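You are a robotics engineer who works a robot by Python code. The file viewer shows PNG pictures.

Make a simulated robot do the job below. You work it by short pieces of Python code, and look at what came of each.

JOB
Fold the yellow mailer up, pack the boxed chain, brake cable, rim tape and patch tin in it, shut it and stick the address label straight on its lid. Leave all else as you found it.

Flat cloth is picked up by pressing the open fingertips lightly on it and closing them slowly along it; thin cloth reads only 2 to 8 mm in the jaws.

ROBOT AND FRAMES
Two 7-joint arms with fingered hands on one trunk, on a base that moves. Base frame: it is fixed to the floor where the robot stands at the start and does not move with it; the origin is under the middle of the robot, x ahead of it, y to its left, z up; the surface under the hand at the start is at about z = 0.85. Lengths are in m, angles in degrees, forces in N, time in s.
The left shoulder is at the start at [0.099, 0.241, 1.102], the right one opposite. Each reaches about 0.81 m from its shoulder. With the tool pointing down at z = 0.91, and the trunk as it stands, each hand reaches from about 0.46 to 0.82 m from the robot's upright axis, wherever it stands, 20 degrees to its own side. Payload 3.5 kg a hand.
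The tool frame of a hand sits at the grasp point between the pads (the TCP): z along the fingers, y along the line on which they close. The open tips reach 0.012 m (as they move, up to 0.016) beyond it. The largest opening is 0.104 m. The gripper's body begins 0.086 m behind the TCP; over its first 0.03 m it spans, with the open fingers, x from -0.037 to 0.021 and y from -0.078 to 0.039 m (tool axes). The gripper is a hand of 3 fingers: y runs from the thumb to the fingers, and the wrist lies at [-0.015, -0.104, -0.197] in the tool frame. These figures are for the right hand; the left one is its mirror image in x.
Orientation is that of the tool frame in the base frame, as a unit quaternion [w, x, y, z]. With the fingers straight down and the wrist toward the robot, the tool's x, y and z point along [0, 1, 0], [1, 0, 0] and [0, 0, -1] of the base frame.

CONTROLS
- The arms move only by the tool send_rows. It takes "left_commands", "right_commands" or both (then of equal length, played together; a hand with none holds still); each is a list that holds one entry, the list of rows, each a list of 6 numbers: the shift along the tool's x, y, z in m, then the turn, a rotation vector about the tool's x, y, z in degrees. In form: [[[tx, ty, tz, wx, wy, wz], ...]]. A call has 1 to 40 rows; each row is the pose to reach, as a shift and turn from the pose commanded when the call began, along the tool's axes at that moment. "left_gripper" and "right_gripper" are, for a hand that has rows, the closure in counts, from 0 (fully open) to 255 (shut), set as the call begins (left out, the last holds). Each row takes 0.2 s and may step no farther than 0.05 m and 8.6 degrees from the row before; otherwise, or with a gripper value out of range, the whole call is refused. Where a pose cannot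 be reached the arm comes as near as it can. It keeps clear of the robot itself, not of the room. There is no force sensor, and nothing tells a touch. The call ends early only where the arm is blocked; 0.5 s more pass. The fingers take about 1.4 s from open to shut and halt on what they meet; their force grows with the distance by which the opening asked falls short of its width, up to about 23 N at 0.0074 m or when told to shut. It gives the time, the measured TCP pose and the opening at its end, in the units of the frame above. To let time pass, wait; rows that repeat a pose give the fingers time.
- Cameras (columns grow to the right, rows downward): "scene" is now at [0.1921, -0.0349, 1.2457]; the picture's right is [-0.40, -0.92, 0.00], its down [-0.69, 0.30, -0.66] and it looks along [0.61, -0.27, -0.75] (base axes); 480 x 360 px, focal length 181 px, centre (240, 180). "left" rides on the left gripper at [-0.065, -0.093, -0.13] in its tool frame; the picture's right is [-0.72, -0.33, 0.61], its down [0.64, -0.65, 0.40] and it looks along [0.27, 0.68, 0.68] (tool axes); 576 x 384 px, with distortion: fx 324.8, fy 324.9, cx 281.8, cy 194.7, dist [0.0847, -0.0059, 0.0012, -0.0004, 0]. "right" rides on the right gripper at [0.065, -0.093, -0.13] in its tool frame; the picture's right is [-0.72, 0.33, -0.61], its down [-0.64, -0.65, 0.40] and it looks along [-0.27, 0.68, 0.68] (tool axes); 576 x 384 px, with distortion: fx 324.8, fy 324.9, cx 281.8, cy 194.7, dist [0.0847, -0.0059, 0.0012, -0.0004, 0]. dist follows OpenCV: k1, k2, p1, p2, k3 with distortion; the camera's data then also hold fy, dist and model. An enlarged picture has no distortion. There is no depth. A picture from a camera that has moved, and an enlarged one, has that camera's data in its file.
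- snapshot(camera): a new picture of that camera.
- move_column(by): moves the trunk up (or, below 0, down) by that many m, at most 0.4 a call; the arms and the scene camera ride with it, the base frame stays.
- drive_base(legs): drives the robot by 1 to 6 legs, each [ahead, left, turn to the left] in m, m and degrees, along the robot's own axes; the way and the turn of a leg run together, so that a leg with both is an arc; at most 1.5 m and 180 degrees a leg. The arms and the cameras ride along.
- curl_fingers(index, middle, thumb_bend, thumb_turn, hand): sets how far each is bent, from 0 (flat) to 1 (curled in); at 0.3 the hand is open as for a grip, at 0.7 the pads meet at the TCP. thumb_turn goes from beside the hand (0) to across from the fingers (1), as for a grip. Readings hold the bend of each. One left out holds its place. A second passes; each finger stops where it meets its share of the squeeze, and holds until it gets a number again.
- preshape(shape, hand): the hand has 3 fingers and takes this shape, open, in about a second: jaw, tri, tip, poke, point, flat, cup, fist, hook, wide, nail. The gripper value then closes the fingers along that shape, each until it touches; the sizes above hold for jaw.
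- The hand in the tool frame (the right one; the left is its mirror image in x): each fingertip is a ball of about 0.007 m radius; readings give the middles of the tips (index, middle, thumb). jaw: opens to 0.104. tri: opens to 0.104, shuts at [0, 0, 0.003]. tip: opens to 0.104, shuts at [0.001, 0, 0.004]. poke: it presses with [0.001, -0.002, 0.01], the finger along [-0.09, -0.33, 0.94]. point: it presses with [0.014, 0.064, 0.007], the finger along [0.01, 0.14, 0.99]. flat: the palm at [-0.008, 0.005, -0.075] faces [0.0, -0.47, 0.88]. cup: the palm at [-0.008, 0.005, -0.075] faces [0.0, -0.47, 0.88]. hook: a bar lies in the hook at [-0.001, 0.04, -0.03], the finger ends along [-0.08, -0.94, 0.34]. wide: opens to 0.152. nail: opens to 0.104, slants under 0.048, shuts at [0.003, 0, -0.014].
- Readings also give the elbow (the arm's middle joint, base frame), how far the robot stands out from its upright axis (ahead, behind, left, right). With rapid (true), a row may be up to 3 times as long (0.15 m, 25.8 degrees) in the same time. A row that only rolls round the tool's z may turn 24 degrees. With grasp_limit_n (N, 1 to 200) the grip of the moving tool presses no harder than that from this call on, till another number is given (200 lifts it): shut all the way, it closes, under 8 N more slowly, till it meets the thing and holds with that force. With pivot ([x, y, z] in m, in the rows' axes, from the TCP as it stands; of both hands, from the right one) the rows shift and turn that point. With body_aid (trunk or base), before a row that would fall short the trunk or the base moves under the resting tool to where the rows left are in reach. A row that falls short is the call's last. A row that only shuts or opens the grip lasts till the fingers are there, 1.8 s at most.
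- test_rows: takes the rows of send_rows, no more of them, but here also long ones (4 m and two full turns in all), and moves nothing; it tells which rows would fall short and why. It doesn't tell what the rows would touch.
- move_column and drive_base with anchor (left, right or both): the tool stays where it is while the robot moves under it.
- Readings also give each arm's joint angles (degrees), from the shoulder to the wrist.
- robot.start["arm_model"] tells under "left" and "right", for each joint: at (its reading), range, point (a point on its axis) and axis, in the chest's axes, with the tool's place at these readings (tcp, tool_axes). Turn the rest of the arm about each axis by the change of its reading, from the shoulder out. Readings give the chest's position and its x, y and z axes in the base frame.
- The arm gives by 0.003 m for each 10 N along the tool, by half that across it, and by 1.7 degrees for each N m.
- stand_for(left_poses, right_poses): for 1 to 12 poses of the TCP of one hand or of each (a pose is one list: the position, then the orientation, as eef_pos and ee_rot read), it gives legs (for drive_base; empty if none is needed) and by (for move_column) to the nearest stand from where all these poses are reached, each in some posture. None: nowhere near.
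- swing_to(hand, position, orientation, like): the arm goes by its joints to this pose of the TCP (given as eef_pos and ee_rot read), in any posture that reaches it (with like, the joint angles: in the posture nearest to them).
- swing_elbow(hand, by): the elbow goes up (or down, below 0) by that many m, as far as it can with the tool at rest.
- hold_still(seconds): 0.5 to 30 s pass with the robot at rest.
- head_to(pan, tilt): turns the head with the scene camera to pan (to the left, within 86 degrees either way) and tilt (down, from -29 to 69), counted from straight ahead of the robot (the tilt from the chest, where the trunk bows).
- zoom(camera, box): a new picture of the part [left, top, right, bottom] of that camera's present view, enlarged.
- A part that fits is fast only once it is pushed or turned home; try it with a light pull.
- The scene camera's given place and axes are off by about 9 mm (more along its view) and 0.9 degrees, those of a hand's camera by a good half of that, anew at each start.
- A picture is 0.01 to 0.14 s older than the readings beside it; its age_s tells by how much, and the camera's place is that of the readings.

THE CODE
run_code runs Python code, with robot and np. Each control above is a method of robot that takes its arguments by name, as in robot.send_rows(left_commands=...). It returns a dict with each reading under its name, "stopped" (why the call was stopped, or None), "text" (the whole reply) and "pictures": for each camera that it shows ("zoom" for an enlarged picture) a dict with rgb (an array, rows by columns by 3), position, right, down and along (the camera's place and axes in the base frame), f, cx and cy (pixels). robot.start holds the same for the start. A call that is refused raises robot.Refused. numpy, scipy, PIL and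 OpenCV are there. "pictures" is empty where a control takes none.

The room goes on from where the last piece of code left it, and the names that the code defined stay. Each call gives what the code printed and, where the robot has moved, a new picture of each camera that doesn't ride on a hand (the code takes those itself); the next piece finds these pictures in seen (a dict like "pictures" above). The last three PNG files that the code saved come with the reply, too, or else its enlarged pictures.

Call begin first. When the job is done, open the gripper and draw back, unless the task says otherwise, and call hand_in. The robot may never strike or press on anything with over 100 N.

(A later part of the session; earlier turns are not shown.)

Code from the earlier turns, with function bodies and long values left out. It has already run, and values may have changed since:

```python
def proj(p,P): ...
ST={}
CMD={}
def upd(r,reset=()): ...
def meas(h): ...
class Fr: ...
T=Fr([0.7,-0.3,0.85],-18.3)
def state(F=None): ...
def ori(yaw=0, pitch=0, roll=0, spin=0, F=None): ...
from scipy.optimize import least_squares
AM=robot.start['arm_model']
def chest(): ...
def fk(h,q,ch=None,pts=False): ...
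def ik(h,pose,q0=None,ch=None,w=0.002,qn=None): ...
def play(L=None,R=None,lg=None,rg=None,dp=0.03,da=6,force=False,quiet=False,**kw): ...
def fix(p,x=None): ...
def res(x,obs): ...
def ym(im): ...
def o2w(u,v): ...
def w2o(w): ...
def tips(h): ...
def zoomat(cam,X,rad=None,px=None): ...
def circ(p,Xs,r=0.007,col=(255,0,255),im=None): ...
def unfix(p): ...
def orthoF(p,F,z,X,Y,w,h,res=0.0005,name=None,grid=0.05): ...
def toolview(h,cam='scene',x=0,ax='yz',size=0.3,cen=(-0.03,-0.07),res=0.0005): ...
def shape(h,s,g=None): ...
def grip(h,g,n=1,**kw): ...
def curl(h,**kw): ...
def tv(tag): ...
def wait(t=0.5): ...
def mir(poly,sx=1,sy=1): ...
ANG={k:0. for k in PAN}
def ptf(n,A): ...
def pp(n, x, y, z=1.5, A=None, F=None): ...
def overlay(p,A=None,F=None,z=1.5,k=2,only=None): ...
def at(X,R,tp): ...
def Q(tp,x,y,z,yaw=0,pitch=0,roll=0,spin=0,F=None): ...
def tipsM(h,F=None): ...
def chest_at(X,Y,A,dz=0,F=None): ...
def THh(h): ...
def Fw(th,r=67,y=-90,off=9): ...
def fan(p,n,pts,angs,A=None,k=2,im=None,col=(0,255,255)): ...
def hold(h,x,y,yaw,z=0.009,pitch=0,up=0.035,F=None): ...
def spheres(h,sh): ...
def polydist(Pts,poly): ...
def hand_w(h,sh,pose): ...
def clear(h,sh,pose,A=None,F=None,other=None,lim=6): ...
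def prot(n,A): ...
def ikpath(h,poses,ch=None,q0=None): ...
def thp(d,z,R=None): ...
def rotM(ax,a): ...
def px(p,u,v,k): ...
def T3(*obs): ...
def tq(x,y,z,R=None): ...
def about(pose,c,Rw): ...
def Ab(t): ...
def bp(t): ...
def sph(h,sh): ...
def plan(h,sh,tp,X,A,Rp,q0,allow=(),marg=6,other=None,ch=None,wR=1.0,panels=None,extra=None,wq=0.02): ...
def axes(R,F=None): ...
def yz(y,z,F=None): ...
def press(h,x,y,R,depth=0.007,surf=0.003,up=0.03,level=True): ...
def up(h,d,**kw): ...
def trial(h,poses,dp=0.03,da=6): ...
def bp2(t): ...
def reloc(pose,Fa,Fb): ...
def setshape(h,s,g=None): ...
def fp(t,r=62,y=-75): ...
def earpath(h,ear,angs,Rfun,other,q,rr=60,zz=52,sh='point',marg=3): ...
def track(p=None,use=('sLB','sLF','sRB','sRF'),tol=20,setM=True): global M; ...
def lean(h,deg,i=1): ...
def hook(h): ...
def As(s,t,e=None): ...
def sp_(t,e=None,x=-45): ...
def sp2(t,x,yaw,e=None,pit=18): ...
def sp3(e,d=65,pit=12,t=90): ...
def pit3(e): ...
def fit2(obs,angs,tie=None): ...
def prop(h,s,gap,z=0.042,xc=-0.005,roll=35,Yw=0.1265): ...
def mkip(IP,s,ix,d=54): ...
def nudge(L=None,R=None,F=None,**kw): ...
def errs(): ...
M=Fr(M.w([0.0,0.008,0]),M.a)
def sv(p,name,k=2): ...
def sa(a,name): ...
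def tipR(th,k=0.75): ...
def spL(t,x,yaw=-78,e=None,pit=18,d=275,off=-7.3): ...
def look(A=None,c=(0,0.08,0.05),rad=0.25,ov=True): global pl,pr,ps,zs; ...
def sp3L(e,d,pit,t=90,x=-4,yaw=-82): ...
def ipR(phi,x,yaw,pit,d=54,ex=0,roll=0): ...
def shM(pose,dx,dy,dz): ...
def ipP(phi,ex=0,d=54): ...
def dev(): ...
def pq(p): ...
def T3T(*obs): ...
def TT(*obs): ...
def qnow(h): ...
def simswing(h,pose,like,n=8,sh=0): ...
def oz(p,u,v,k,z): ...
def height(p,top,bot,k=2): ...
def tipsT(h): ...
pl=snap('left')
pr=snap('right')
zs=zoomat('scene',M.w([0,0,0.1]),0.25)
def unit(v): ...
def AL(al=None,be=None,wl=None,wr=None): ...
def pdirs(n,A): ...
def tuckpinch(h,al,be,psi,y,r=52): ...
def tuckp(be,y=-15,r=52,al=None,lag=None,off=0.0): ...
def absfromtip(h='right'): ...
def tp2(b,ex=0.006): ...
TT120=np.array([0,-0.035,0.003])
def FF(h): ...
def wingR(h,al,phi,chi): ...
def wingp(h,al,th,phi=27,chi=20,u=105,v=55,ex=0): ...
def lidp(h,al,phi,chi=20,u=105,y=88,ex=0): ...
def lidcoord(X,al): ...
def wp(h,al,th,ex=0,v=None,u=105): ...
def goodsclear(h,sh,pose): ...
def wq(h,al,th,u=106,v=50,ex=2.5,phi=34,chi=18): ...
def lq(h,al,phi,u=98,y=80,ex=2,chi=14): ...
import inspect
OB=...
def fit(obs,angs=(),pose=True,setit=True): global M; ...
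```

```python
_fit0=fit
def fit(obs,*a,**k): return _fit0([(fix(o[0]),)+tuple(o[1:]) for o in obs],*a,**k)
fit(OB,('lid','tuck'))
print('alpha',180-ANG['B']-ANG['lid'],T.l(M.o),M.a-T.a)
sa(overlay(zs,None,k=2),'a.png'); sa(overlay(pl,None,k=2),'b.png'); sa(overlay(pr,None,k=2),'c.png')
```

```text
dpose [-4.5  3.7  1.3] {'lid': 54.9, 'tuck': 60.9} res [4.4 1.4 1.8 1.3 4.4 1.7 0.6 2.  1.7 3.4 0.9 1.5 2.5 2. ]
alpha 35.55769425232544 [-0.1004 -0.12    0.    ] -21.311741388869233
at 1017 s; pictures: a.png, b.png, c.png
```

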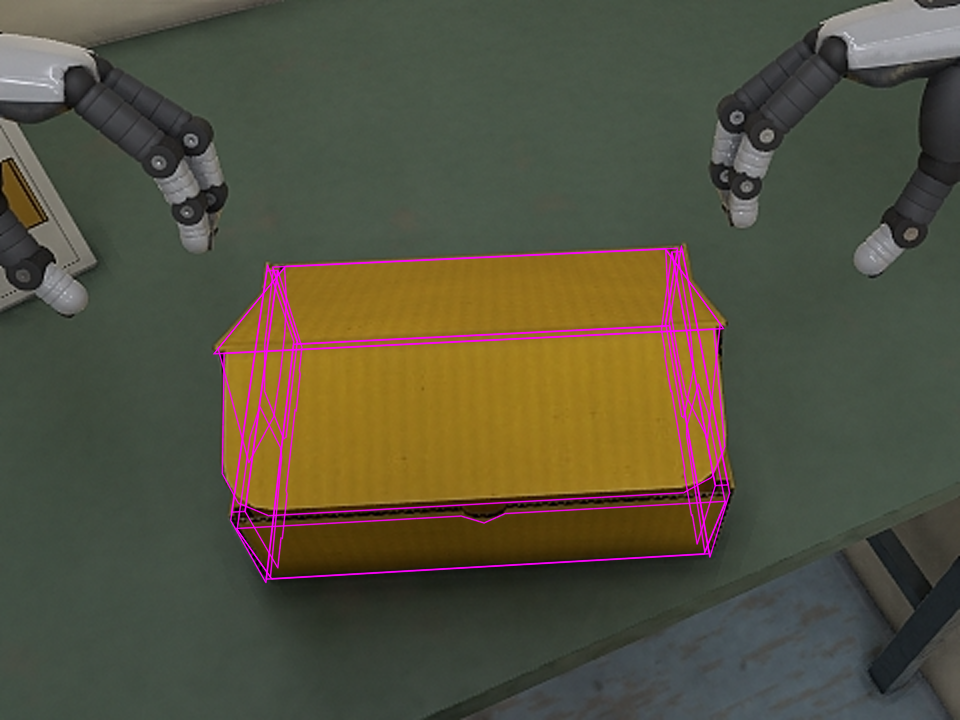

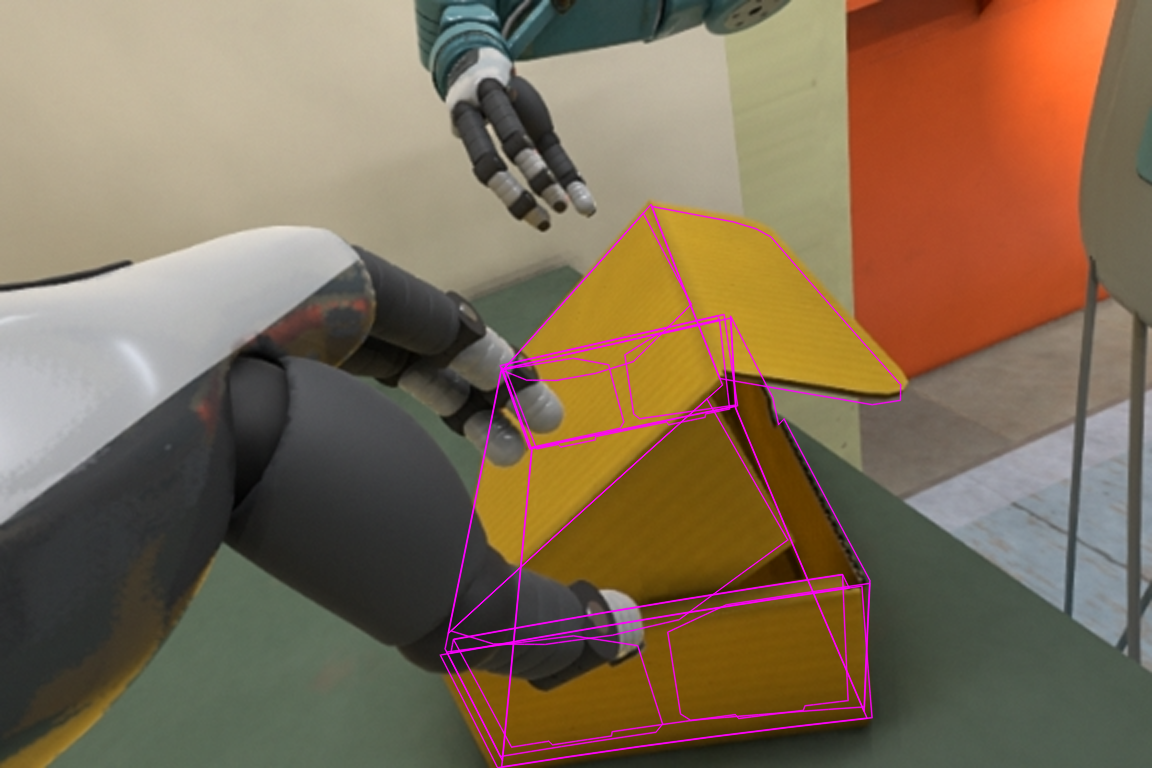

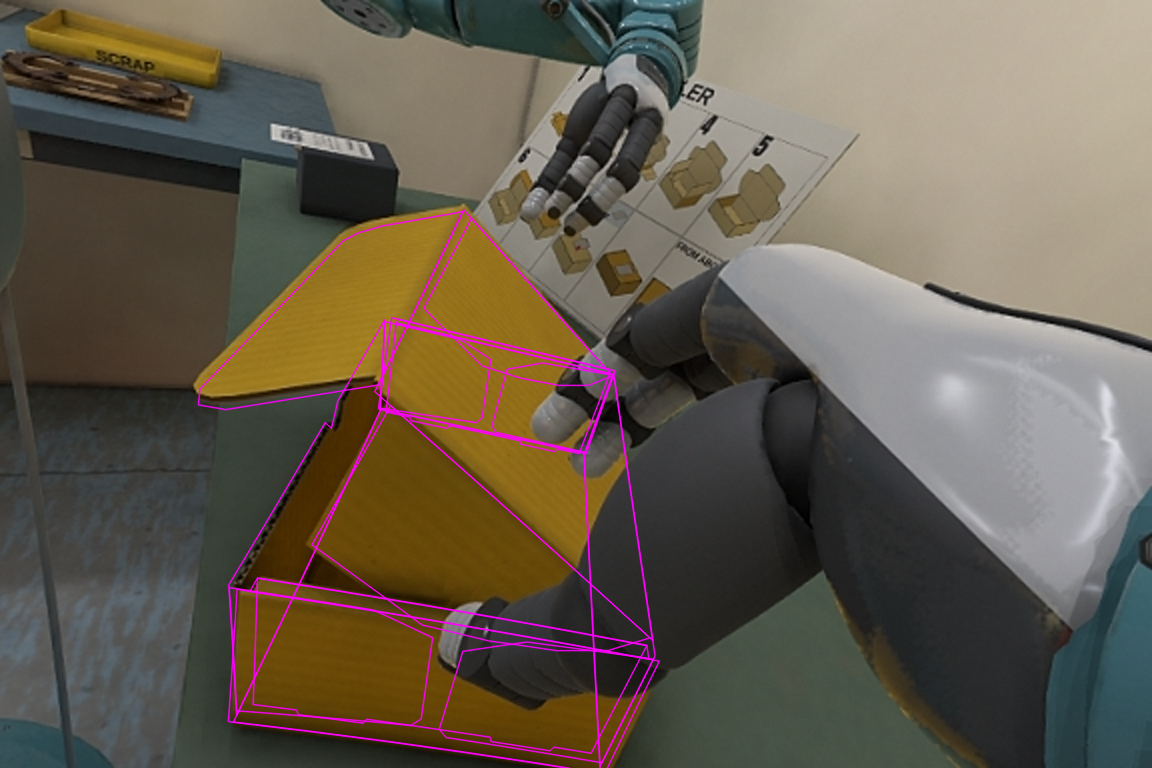

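```python
ANG['F']=88.0
print(TT120,FF('left'),FF('right'),THh('right'),ST['right_fingertips'])
```

```text
[ 0.    -0.035  0.003] [0.0025 0.035  0.004 ] [-0.0025  0.035   0.004 ] [ 0.001  -0.03   -0.0145] [[0.0059, 0.0339, 0.004], [-0.0108, 0.0343, 0.0036], [0.0001, -0.0358, 0.0022]]
at 1017 s; pictures: none, as the robot has not moved
```

```python
def tk(h,al,be,r=42,y=0,yaw=0,p0=16,ex=0):
    A=AL(al,be); R=ori(yaw,0,0,F=M); R=rotM('y',-(p0+(31-al)*1.0))@R if False else ori(yaw,p0+(31-al)*0,0,F=M)
    R=rotM('y',-(31-al))@R if al<31 else R
    return at(pp('tuck',317+r,y,-7.3+ex,A),R,TT120),A
def bprop(h,gap,z=0.058,yc=0.0,lean=25,pit=0,Xw=0.0831):
    s=1 if h=='right' else -1
    ft=np.array([[0.006*s,0.059,0.003],[-0.011*s,0.059,0.004],[0,-0.06,0.002]]); R=rotM('y',lean)@ori(90*s,pit,0,F=M)
    for _ in range(3):
        w=ft@(M.R.T@R).T; d=w[0]-w[2]; R=rotM('z',np.degrees(np.arctan(d[0]/d[1])))@R
    return at(M.w([Xw+0.0073+gap,yc,z]),R,(ft[0]+ft[2])/2)
for al,be in[(35.5,60),(33,85),(31,106),(19,106)]:
    p,A=tk('left',al,be); print(al,be,(M.l(p[0])*1000).round(),(M.R.T@p[1][:,2]).round(2),[lidcoord(p[0]+p[1]@np.array(t),al) for t in ST['left_fingertips']],clear('left',120,p,A,lim=4))
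p=bprop('right',0); print((M.R.T@p[1]).round(2),clear('right',0,p,lim=6))
```

```text
35.5 60 [-56.  -0. 174.] [ 0.28 -0.   -0.96] [array([143.2,  -5.5, -19.9]), array([143. ,  11.1, -19. ]), array([187.1,  -0.3,  34.5])] [(0.6, 'thumb3', 'tuck')]
33 85 [-51.  -0. 150.] [ 0.28 -0.   -0.96] [array([124.7,  -5.5,  -8.8]), array([124.6,  11.1,  -7.9]), array([170.9,  -0.3,  43.6])] [(0.7, 'thumb3', 'tuck'), (1.9, 'index3', 'lid'), (1.9, 'middle3', 'lid')]
31 106 [-40.  -0. 135.] [ 0.28 -0.   -0.96] [array([107.4,  -5.5,  -5.5]), array([107.3,  11.1,  -4.6]), array([155.4,  -0.3,  45.3])] [(-1.4, 'index3', 'lid'), (-1.4, 'middle3', 'lid'), (0.7, 'thumb3', 'tuck')]
19 106 [-49.   0. 109.] [ 0.47 -0.   -0.88] [array([107.4,  -5.5,  -5.5]), array([107.3,  11.1,  -4.6]), array([155.4,  -0.3,  45.3])] [(-1.4, 'index3', 'lid'), (-1.4, 'middle3', 'lid'), (0.7, 'thumb3', 'tuck')]
[[-0.91  0.05 -0.42]
 [ 0.04  1.    0.02]
 [ 0.42 -0.   -0.91]] [(0.1, 'index3', 'B'), (0.1, 'thumb3', 'B'), (3.7, 'index2', 'B')]
at 1017 s; pictures: none, as the robot has not moved
```

```python
def tk(h,al,be,r=42,y=0,yaw=0,p0=19,ex=0,roll=0):
    A=AL(al,be); R=rotM('y',-(p0+max(0,31-al)))@ori(yaw,0,roll,F=M)
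    return at(pp('tuck',317+r,y,-7.3+ex,A),R,TT120),A
dz0=chest()[0][2]-1.2586
for X in(-0.45,-0.50,-0.55):
  for dz in(dz0,dz0+0.08):
    ch=chest_at(X,0,0,dz,M); out=[]
    for yaw in(0,-20,-35):
        q=np.array([40,20,-20,80,90,-20,0.]); ms=[]
        for al,be in[(35.5,60),(31,106),(19,106)]:
            q,ep,er,mg=ik('left',tk('left',al,be,yaw=yaw)[0],q,ch); ms.append(round(mg) if ep<0.002 and er<1 else -1)
        out.append((yaw,ms,q.round().tolist()))
    print(X,round(dz,2),out)
    o2=[]
    for lean,pit in[(25,0),(25,20),(15,20),(15,35)]:
        q,ep,er,mg=ik('right',bprop('right',0,lean=lean,pit=pit),qnow('right'),ch); o2.append((lean,pit,round(ep*1e3),round(mg),q.round().tolist(),T.l(fk('right',q,ch,pts=True)[2][3]).round(2).tolist()))
    for o in o2: print('    ',o)
print(AM['left']['range'])
```

```text
-0.45 -0.02 [(0, [10, 16, 18], [8.0, 1.0, -58.0, 126.0, -52.0, -81.0, 45.0]), (-20, [9, 13, 14], [11.0, 6.0, -58.0, 130.0, -37.0, -77.0, 28.0]), (-35, [8, 13, 13], [16.0, 10.0, -57.0, 131.0, -24.0, -75.0, 17.0])]
     (25, 0, 12, 11, [78.0, -7.0, -63.0, 13.0, 101.0, -83.0, -66.0], [-0.26, -0.25, 0.31])
     (25, 20, 14, 11, [73.0, -3.0, -49.0, 13.0, 103.0, -86.0, -78.0], [-0.27, -0.27, 0.29])
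     (15, 20, 0, 24, [69.0, 2.0, -52.0, 26.0, 106.0, -79.0, -77.0], [-0.29, -0.29, 0.27])
     (15, 35, 6, 12, [68.0, -1.0, -35.0, 14.0, 104.0, -86.0, -91.0], [-0.29, -0.28, 0.26])
-0.45 0.06 [(0, [21, 25, 30], [7.0, 7.0, -59.0, 112.0, -51.0, -72.0, 61.0]), (-20, [18, 25, 29], [11.0, 13.0, -61.0, 115.0, -39.0, -65.0, 45.0]), (-35, [18, 25, 27], [15.0, 17.0, -62.0, 117.0, -27.0, -61.0, 32.0])]
     (25, 0, 34, 10, [67.0, -7.0, -60.0, 12.0, 96.0, -73.0, -72.0], [-0.29, -0.24, 0.36])
     (25, 20, 38, 10, [63.0, -3.0, -47.0, 12.0, 100.0, -75.0, -84.0], [-0.31, -0.26, 0.34])
     (15, 20, 22, 10, [63.0, -3.0, -45.0, 12.0, 99.0, -72.0, -91.0], [-0.31, -0.26, 0.34])
     (15, 35, 32, 10, [59.0, -1.0, -36.0, 12.0, 104.0, -76.0, -99.0], [-0.32, -0.27, 0.32])
-0.5 -0.02 [(0, [12, 19, 24], [18.0, 2.0, -55.0, 120.0, -43.0, -81.0, 48.0]), (-20, [17, 22, 21], [22.0, 9.0, -56.0, 123.0, -28.0, -76.0, 33.0]), (-35, [16, 21, 20], [28.0, 13.0, -58.0, 124.0, -16.0, -74.0, 24.0])]
     (25, 0, 33, 10, [80.0, -7.0, -61.0, 12.0, 99.0, -79.0, -67.0], [-0.31, -0.23, 0.31])
     (25, 20, 35, 10, [75.0, -3.0, -49.0, 12.0, 103.0, -80.0, -78.0], [-0.32, -0.25, 0.29])
     (15, 20, 19, 10, [75.0, -3.0, -48.0, 12.0, 102.0, -77.0, -84.0], [-0.32, -0.25, 0.29])
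     (15, 35, 26, 10, [70.0, -1.0, -38.0, 12.0, 106.0, -80.0, -92.0], [-0.33, -0.27, 0.27])
-0.5 0.06 [(0, [24, 28, 31], [17.0, 8.0, -59.0, 105.0, -43.0, -72.0, 64.0]), (-20, [27, 34, 36], [21.0, 14.0, -63.0, 108.0, -31.0, -64.0, 49.0]), (-35, [26, 33, 35], [26.0, 18.0, -65.0, 109.0, -21.0, -59.0, 37.0])]
     (25, 0, 55, 10, [69.0, -6.0, -58.0, 12.0, 93.0, -68.0, -72.0], [-0.34, -0.22, 0.36])
     (25, 20, 59, 10, [65.0, -3.0, -51.0, 12.0, 104.0, -70.0, -84.0], [-0.35, -0.24, 0.35])
     (15, 20, 44, 10, [64.0, -3.0, -47.0, 12.0, 101.0, -67.0, -90.0], [-0.35, -0.24, 0.34])
     (15, 35, 53, 10, [61.0, -1.0, -38.0, 12.0, 106.0, -70.0, -99.0], [-0.36, -0.25, 0.33])
-0.55 -0.02 [(0, [14, 21, 27], [28.0, 4.0, -55.0, 112.0, -35.0, -81.0, 53.0]), (-20, [26, 31, 29], [34.0, 11.0, -58.0, 115.0, -20.0, -74.0, 40.0]), (-35, [26, 31, 28], [41.0, 17.0, -63.0, 116.0, -8.0, -70.0, 33.0])]
     (25, 0, 55, 10, [81.0, -6.0, -62.0, 12.0, 99.0, -73.0, -68.0], [-0.35, -0.22, 0.32])
     (25, 20, 57, 10, [76.0, -3.0, -49.0, 12.0, 104.0, -75.0, -79.0], [-0.36, -0.24, 0.3])
     (15, 20, 41, 10, [76.0, -3.0, -49.0, 12.0, 103.0, -71.0, -84.0], [-0.36, -0.24, 0.3])
     (15, 35, 48, 10, [72.0, -1.0, -37.0, 12.0, 105.0, -74.0, -92.0], [-0.37, -0.25, 0.28])
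-0.55 0.06 [(0, [27, 31, 32], [27.0, 9.0, -62.0, 97.0, -36.0, -71.0, 70.0]), (-20, [36, 39, 37], [32.0, 14.0, -66.0, 99.0, -25.0, -62.0, 55.0]), (-35, [36, 42, 40], [35.0, 17.0, -68.0, 100.0, -15.0, -55.0, 41.0])]
     (25, 0, 78, 10, [69.0, -6.0, -57.0, 12.0, 92.0, -63.0, -73.0], [-0.38, -0.21, 0.37])
     (25, 20, 82, 10, [66.0, -3.0, -49.0, 12.0, 102.0, -64.0, -84.0], [-0.39, -0.22, 0.35])
     (15, 20, 67, 10, [65.0, -3.0, -47.0, 12.0, 101.0, -61.0, -91.0], [-0.39, -0.22, 0.35])
     (15, 35, 75, 10, [62.0, -1.0, -39.0, 12.0, 106.0, -64.0, -98.0], [-0.4, -0.23, 0.34])
[[-66.0, 170.0], [-23.0, 147.0], [-147.0, 147.0], [2.0, 144.0], [-164.0, 164.0], [-115.0, 115.0], [-172.0, 172.0]]
at 1017 s; pictures: none, as the robot has not moved
```

```python
for X,Y,A_,dz in[(-0.447,0,15,dz0),(-0.447,0,22,dz0),(-0.43,-0.06,22,dz0),(-0.43,-0.06,22,dz0+0.04),(-0.41,-0.1,25,dz0+0.04)]:
    ch=chest_at(X,Y,A_,dz,M); print('stand',X,Y,A_,round(dz,2),T.l(M.w([X,Y,0])).round(3))
    for yaw in(0,-20):
        q=np.array([40,20,-20,80,90,-20,0.]); ms=[]
        for al,be in[(35.5,60),(31,106),(19,106),(0,95)]:
            q,ep,er,mg=ik('left',tk('left',al,be,yaw=yaw)[0],q,ch); ms.append(round(mg) if ep<0.002 and er<1 else -1)
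        print('   L',yaw,ms,q.round().tolist())
    for lean,pit in[(25,0),(22,20)]:
        q,ep,er,mg=ik('right',bprop('right',0,lean=lean,pit=pit),qnow('right'),ch); print('   R',lean,pit,round(ep*1e3),round(mg),q.round().tolist(),T.l(fk('right',q,ch,pts=True)[2][3]).round(2).tolist())
for al,be in[(35.5,60),(31,106),(19,106)]:
    for lean,pit in[(25,0),(22,20)]:
        p,A=tk('left',al,be,yaw=-10); print(clear('right',0,bprop('right',0,lean=lean,pit=pit),A,other=(120,p)))
```

```text
stand -0.447 0 15 -0.02 [-0.517  0.042  0.   ]
   L 0 [10, 15, 21, 28] [12.0, 5.0, -75.0, 105.0, -74.0, -63.0, 75.0]
   L -20 [20, 25, 24, 32] [15.0, 9.0, -76.0, 109.0, -64.0, -54.0, 56.0]
   R 25 0 0 36 [69.0, 26.0, -64.0, 53.0, 106.0, -79.0, -48.0] [-0.24, -0.34, 0.27]
   R 22 20 0 35 [57.0, 27.0, -45.0, 54.0, 108.0, -80.0, -61.0] [-0.27, -0.35, 0.22]
stand -0.447 0 22 -0.02 [-0.517  0.042  0.   ]
   L 0 [14, 17, 19, 26] [15.0, 3.0, -79.0, 102.0, -71.0, -60.0, 76.0]
   L -20 [20, 22, 23, 29] [18.0, 6.0, -80.0, 106.0, -61.0, -51.0, 56.0]
   R 25 0 0 38 [63.0, 39.0, -59.0, 66.0, 107.0, -77.0, -43.0] [-0.23, -0.37, 0.26]
   R 22 20 0 38 [47.0, 38.0, -37.0, 66.0, 109.0, -77.0, -57.0] [-0.27, -0.37, 0.21]
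stand -0.43 -0.06 22 -0.02 [-0.523 -0.02   0.   ]
   L 0 [12, 20, 20, 32] [9.0, 13.0, -72.0, 112.0, -71.0, -53.0, 74.0]
   L -20 [14, 19, 18, 29] [12.0, 16.0, -72.0, 115.0, -59.0, -43.0, 52.0]
   R 25 0 0 42 [63.0, 32.0, -60.0, 67.0, 102.0, -73.0, -36.0] [-0.22, -0.4, 0.25]
   R 22 20 0 42 [48.0, 32.0, -38.0, 69.0, 103.0, -73.0, -51.0] [-0.26, -0.4, 0.2]
stand -0.43 -0.06 22 0.02 [-0.523 -0.02   0.   ]
   L 0 [19, 25, 26, 36] [9.0, 13.0, -73.0, 103.0, -76.0, -52.0, 84.0]
   L -20 [18, 24, 25, 38] [11.0, 16.0, -72.0, 106.0, -67.0, -40.0, 64.0]
   R 25 0 0 41 [59.0, 27.0, -58.0, 55.0, 100.0, -74.0, -44.0] [-0.23, -0.37, 0.28]
   R 22 20 0 41 [46.0, 27.0, -37.0, 57.0, 102.0, -74.0, -60.0] [-0.27, -0.38, 0.24]
stand -0.41 -0.1 25 0.02 [-0.519 -0.064  0.   ]
   L 0 [13, 19, 21, 36] [6.0, 18.0, -69.0, 108.0, -76.0, -45.0, 84.0]
   L -20 [13, 19, 19, 33] [7.0, 21.0, -67.0, 111.0, -67.0, -32.0, 63.0]
   R 25 0 0 45 [57.0, 28.0, -57.0, 63.0, 97.0, -70.0, -37.0] [-0.22, -0.41, 0.27]
   R 22 20 0 46 [42.0, 27.0, -36.0, 66.0, 99.0, -69.0, -54.0] [-0.26, -0.41, 0.22]
[(0.1, 'index3', 'B'), (0.1, 'thumb3', 'B'), (3.7, 'index2', 'B')]
[(-0.1, 'index3', 'B'), (0.1, 'index3', 'lid'), (0.3, 'thumb3', 'B'), (5.6, 'index2', 'B'), (5.6, 'index2', 'lid')]
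[(0.1, 'index3', 'B'), (0.1, 'thumb3', 'B'), (3.7, 'index2', 'B')]
[(-0.1, 'index3', 'B'), (0.1, 'index3', 'lid'), (0.3, 'thumb3', 'B'), (5.6, 'index2', 'B'), (5.6, 'index2', 'lid')]
[(0.1, 'index3', 'B'), (0.1, 'thumb3', 'B'), (3.7, 'index2', 'B')]
[(-0.1, 'index3', 'B'), (0.1, 'index3', 'lid'), (0.3, 'thumb3', 'B'), (5.6, 'index2', 'B'), (5.6, 'index2', 'lid')]
at 1017 s; pictures: none, as the robot has not moved
```

```python
play(L=[shM(CMD['left'],-0.02,0.0,0.06)],R=[shM(CMD['right'],0.0,-0.02,0.06)],dp=0.02)
r=upd(robot.drive_base(legs=[[0,0,18]],anchor='both'),('left','right')); print(r['stopped'])
r=upd(robot.move_column(by=0.03),('left','right'))
upd(robot.head_to(pan=-19,tilt=54))
state()
```

```text
None
t 1023.6 base [-0.5145  0.0336] -3.5 chest [-0.4868  0.0336  0.4187]
left [-0.0514  0.0376  0.2656] y [-0.07 -0.95  0.3 ] z [-0.53 -0.22 -0.82] gap 0.055 jaw q [67.7, 7.5, -30.7, 58.1, 98.6, -105.0, -38.5] elb [-0.17  0.28  0.3 ]
right [-0.1578 -0.2948  0.262 ] y [0.59 0.75 0.3 ] z [-0.24  0.52 -0.82] gap 0.0543 jaw q [27.8, 71.5, -13.6, 97.9, 131.9, -79.7, -36.4] elb [-0.43 -0.49  0.34]
at 1024 s; pictures: scene
```

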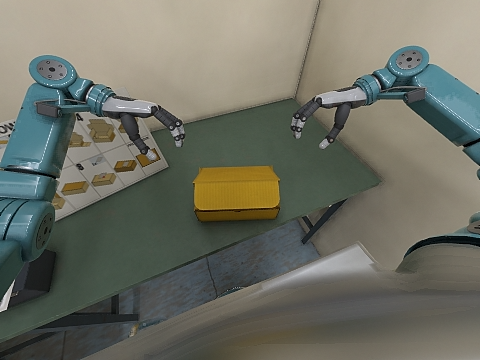

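```python
W=[bprop('right',0.04,z=0.20,yc=-0.08),bprop('right',0.03,z=0.13),bprop('right',0.015,z=0.058),bprop('right',0.006,z=0.058)]
PP=trial('right',W)
print([c for c in (clear('right',0,p,lim=8) for p in PP) if c])
W2=[(tk('left',35.5,60,yaw=-15)[0][0]+M.R@[-0.01,0.08,0.08],tk('left',35.5,60,yaw=-15)[0][1]),shM(tk('left',35.5,60,yaw=-15)[0],-0.005,0,0.03)]
PP=trial('left',W2)
print([c for c in (clear('left',120,p,lim=8) for p in PP) if c])
play(R=W,rg=0)
print(tipsM('right')); state()
```

```text
10 every row is in reach
[[(6.1, 'index3', 'B'), (6.1, 'thumb3', 'B')]]
12 every row is in reach
[]
[[ 99.7  58.   58.1]
 [113.9  57.2  50.2]
 [ 99.  -61.7  57.3]]
t 1026.7 base [-0.5145  0.0336] -3.5 chest [-0.4869  0.0335  0.4187]
left [-0.0516  0.0375  0.2657] y [-0.07 -0.95  0.3 ] z [-0.53 -0.22 -0.82] gap 0.055 jaw q [67.7, 7.5, -30.7, 58.1, 98.6, -105.0, -38.5] elb [-0.17  0.28  0.3 ]
right [-0.0055 -0.1585  0.0586] y [ 0.41  0.91 -0.  ] z [-0.38  0.17 -0.91] gap 0.0965 jaw q [60.7, 20.3, -44.3, 42.9, 89.7, -85.2, -53.3] elb [-0.23 -0.31  0.27]
at 1027 s; pictures: scene
```

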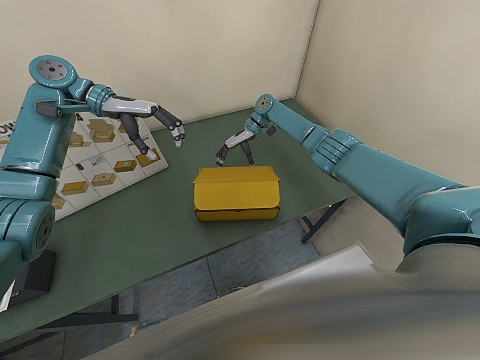

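```python
play(L=W2); wait(0.5)
print(tipsM('left'),tipsM('right')); state()
look(None,c=(0.0,0,0.1),rad=0.2)
```

```text
[[-31.1 -22.7 210. ]
 [-27.5  -6.5 210.6]
 [-93.9   0.1 188.7]] [[ 99.8  58.1  58.3]
 [114.   57.3  50.3]
 [ 99.4 -61.6  57.7]]
t 1033.1 base [-0.5145  0.0336] -3.5 chest [-0.487   0.0354  0.4192]
left [-0.1613 -0.1057  0.2033] y [ 0.76 -0.57  0.32] z [ 0.31 -0.12 -0.94] gap 0.055 jaw q [58.0, -0.1, -77.9, 122.1, 5.8, -99.5, 57.3] elb [-0.21  0.23  0.24]
right [-0.0052 -0.1585  0.0589] y [ 0.41  0.91 -0.  ] z [-0.39  0.17 -0.91] gap 0.0965 jaw q [60.8, 20.2, -44.3, 42.4, 89.8, -85.2, -53.6] elb [-0.23 -0.31  0.27]
at 1033 s; pictures: scene, a.png, b.png, c.png
```

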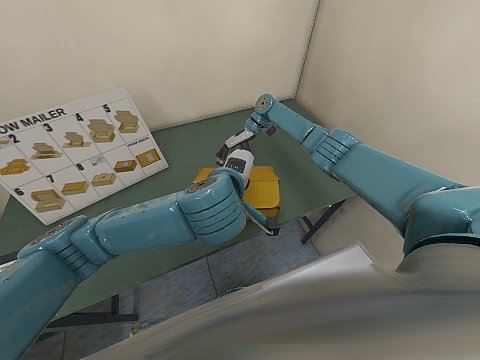

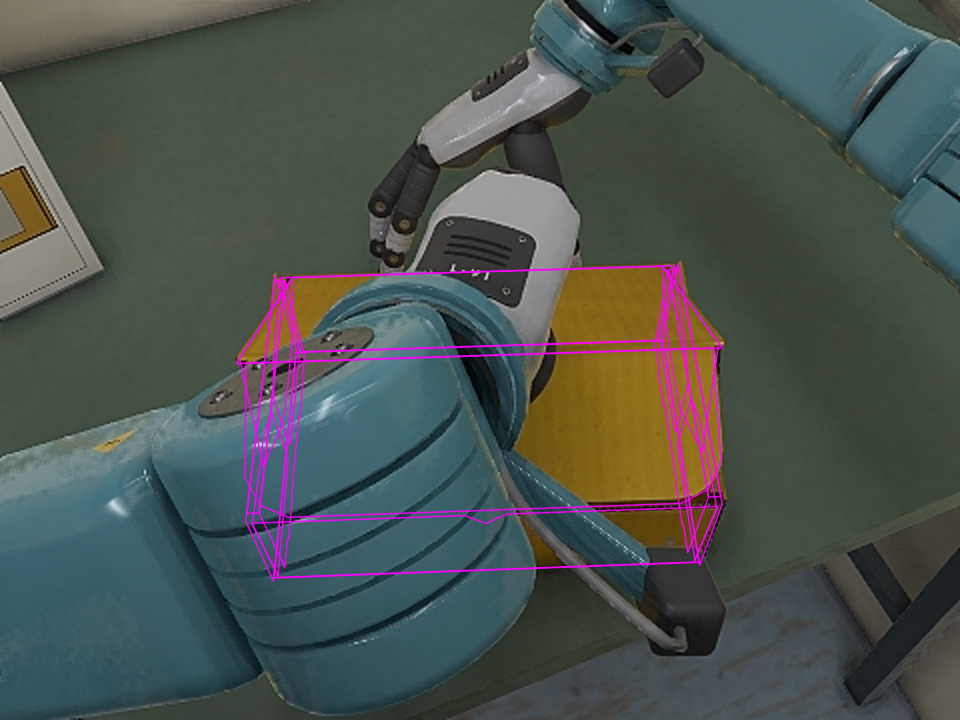

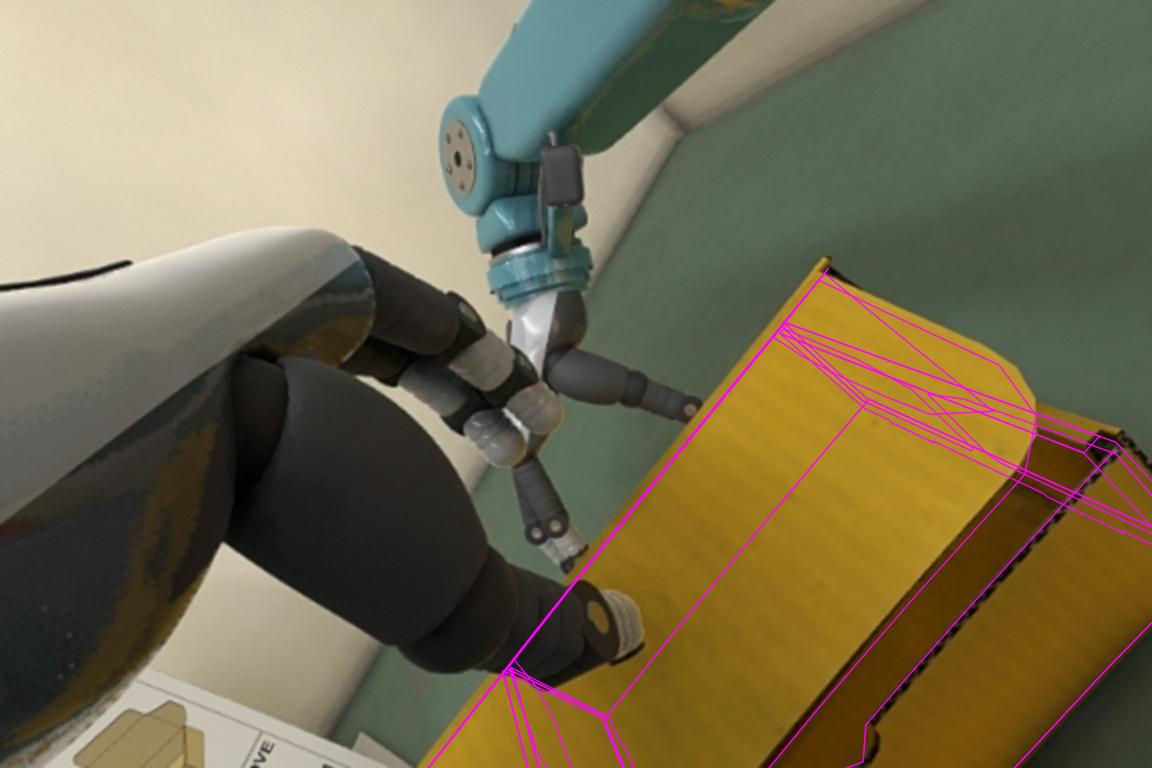

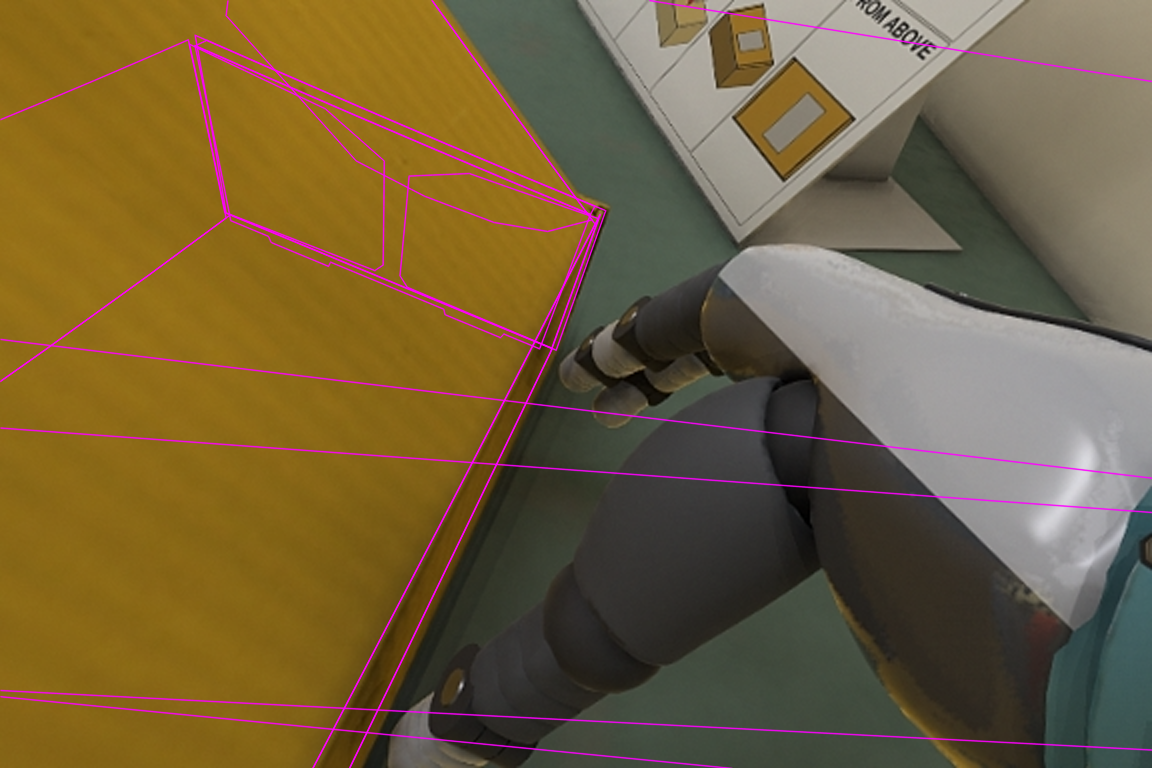

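```python
nudge(R=[-9,0,0]); print(tipsM('right'))
def rb(be): return 48-6*(be-60)/46
S=[(35.5,50),(35.5,58),(35.5,66),(35.5,75),(35,85)]
play(L=[tk('left',al,be,r=rb(be),yaw=-15)[0] for al,be in S],dp=0.004,quiet=True)
print(tipsM('left'),tipsM('right'),(M.R.T@(meas('left')[0]-CMD['left'][0])*1e3).round(1))
look(AL(35,85),c=(0.0,0,0.1),rad=0.2)
```

```text
[[ 91.6  58.4  58.6]
 [105.9  57.6  50.7]
 [ 91.8 -61.   57.9]]
[[-22.4 -24.3 161.7]
 [-18.7  -8.1 162.2]
 [-85.4  -1.6 141.2]] [[ 89.9  60.3  58.9]
 [104.6  58.2  49.7]
 [ 90.2 -56.1  56.6]] [-0.9 -1.3 -0.3]
at 1040 s; pictures: scene, a.png, b.png, c.png
```

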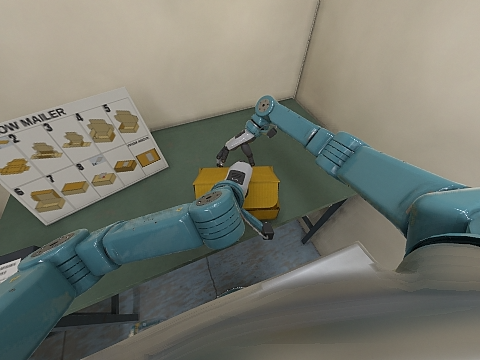

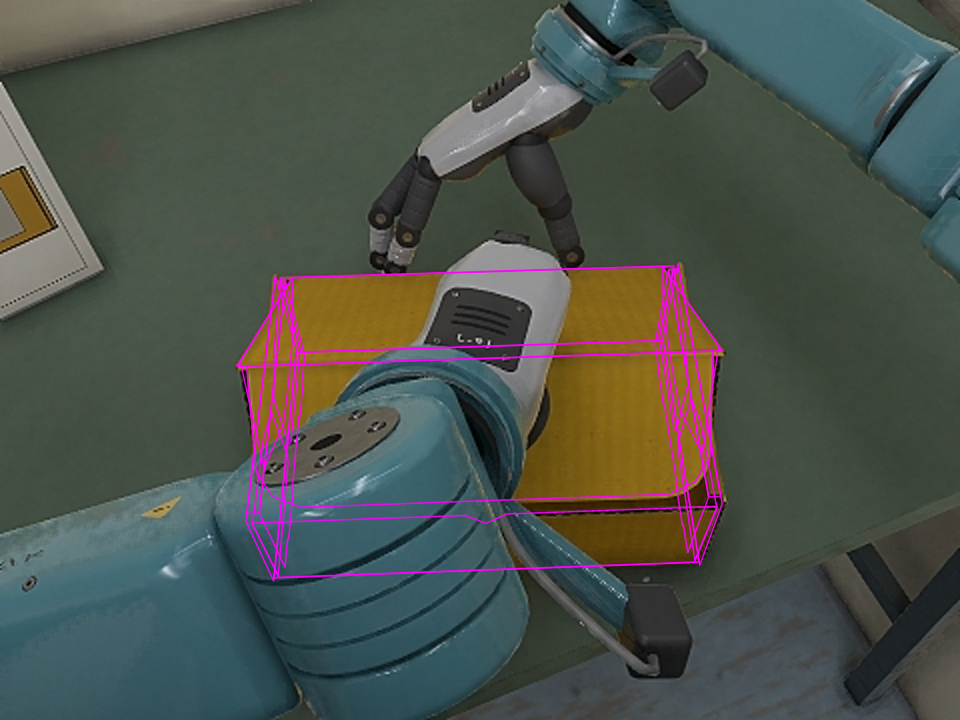

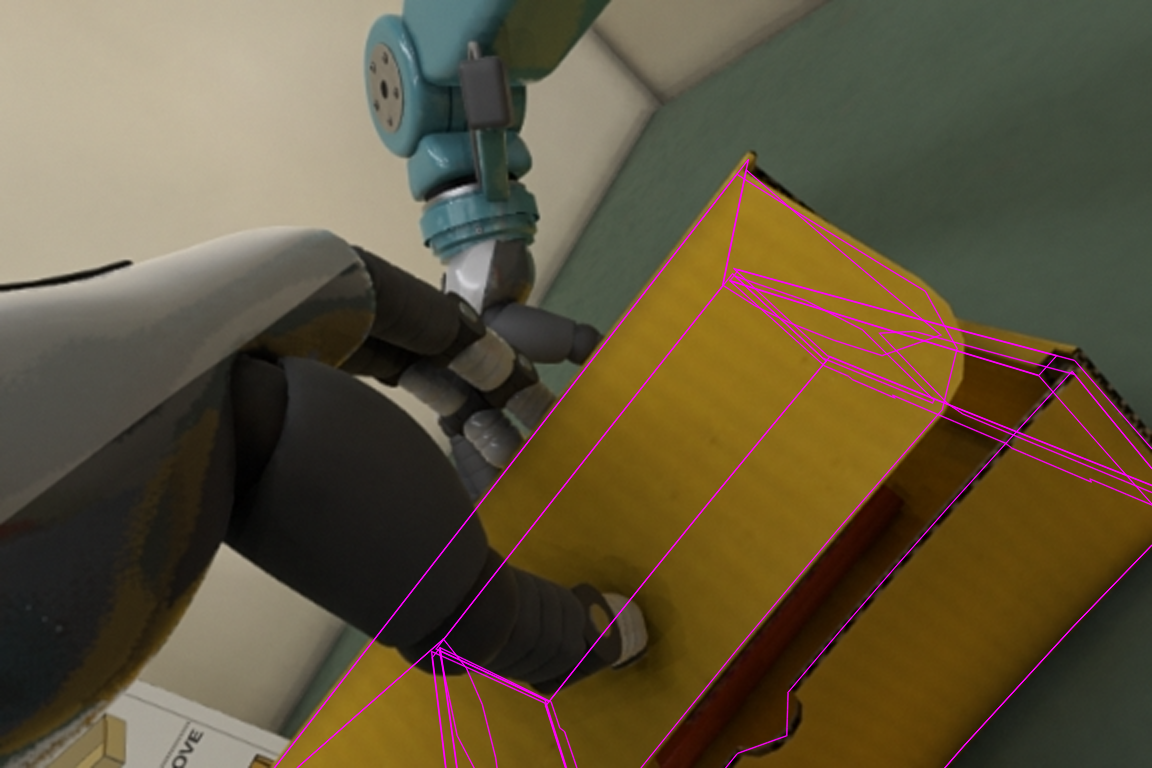

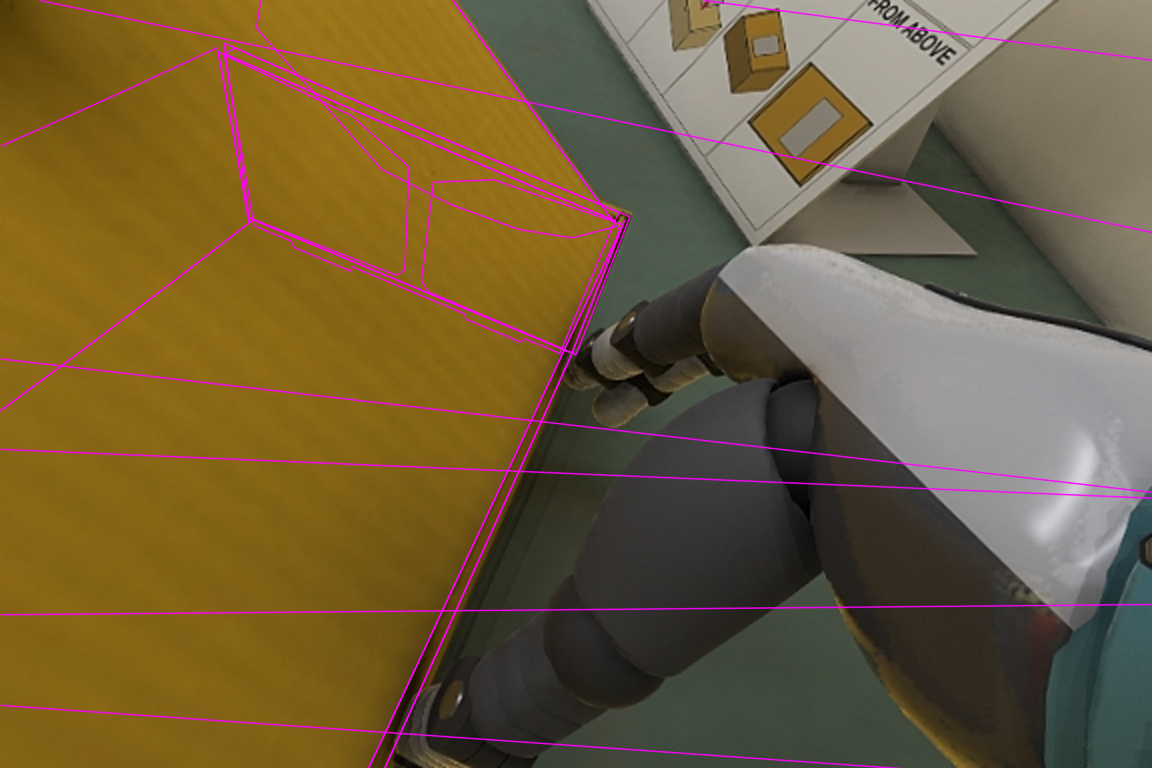

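```python
S=[(34.5,95),(33,105)]
play(L=[tk('left',al,be,r=rb(be),yaw=-15)[0] for al,be in S],dp=0.003,quiet=True)
print(tipsM('left'),tipsM('right'),(M.R.T@(meas('left')[0]-CMD['left'][0])*1e3).round(1))
look(AL(33,105),c=(0.0,0,0.1),rad=0.2)
sv(pl,'c.png',2)
```

```text
[[-11.  -25.2 149.7]
 [ -7.2  -9.  150.2]
 [-73.   -2.3 128.3]] [[ 88.6  55.   57.4]
 [104.8  58.2  49.9]
 [ 90.4 -56.2  56.5]] [-0.5 -2.1  1. ]
at 1044 s; pictures: scene, a.png, b.png, c.png
```

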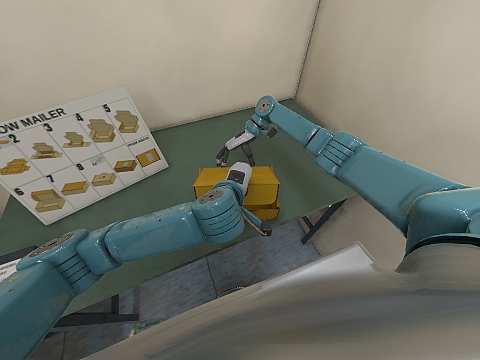

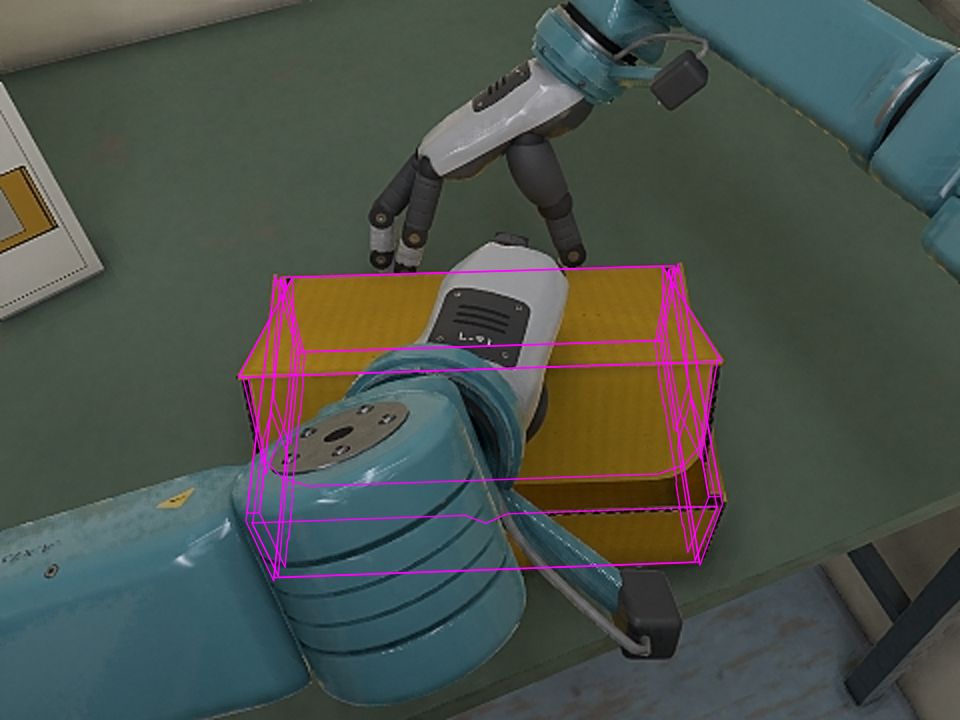

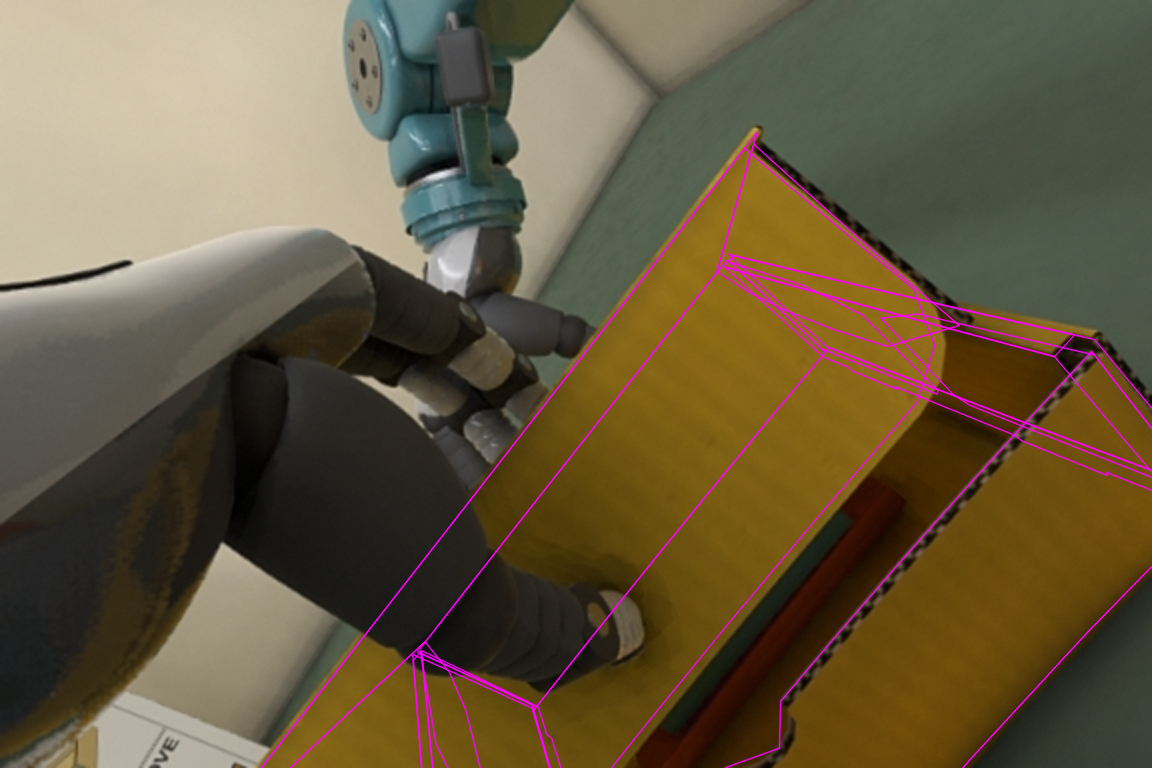

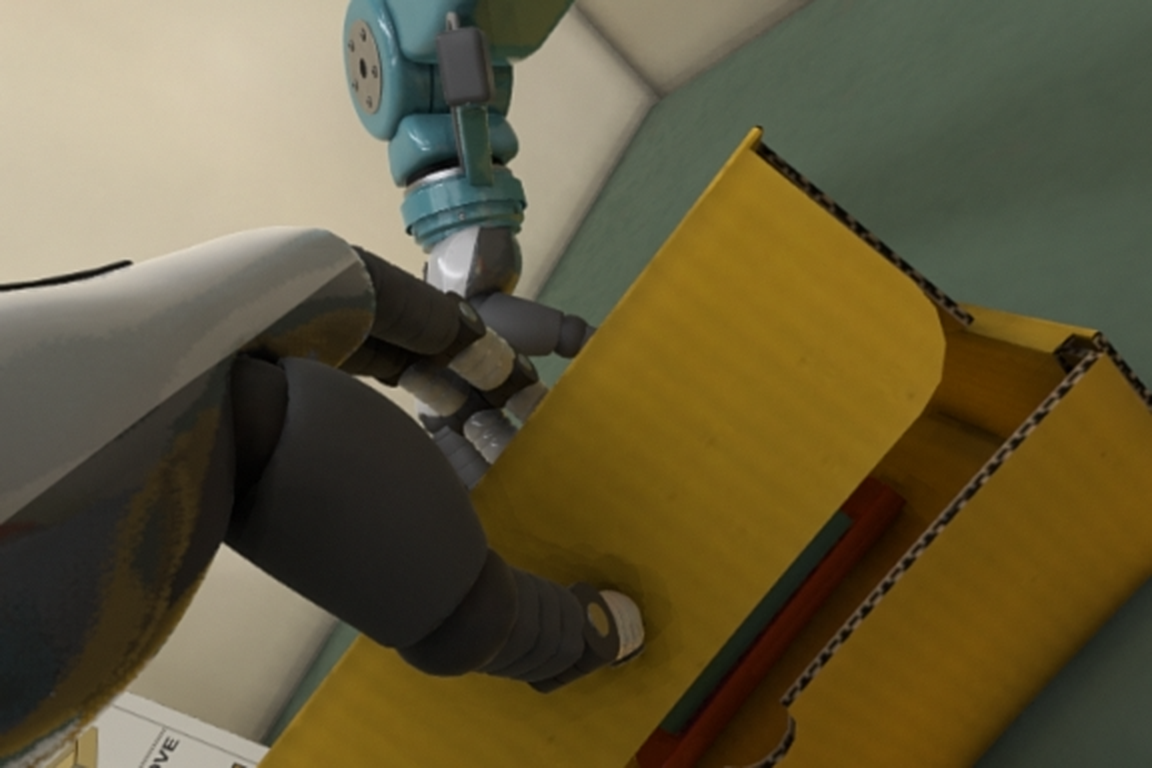

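```python
S=[(30,105.5),(27,105.5),(24,105)]
play(L=[tk('left',al,be,r=rb(be),yaw=-15)[0] for al,be in S],dp=0.003,quiet=True)
print(tipsM('left'),tipsM('right'),(M.R.T@(meas('left')[0]-CMD['left'][0])*1e3).round(1))
look(AL(24,105),c=(0.0,0,0.1),rad=0.2)
sv(pl,'c.png',2)
```

```text
[[-17.5 -24.9 132.7]
 [-15.1  -7.3 132.7]
 [-77.2  -0.8 103.1]] [[ 90.1  58.5  57.7]
 [104.6  57.8  49.5]
 [ 89.5 -57.   57.5]] [ 0.4 -0.5  0.3]
at 1048 s; pictures: scene, a.png, b.png, c.png
```

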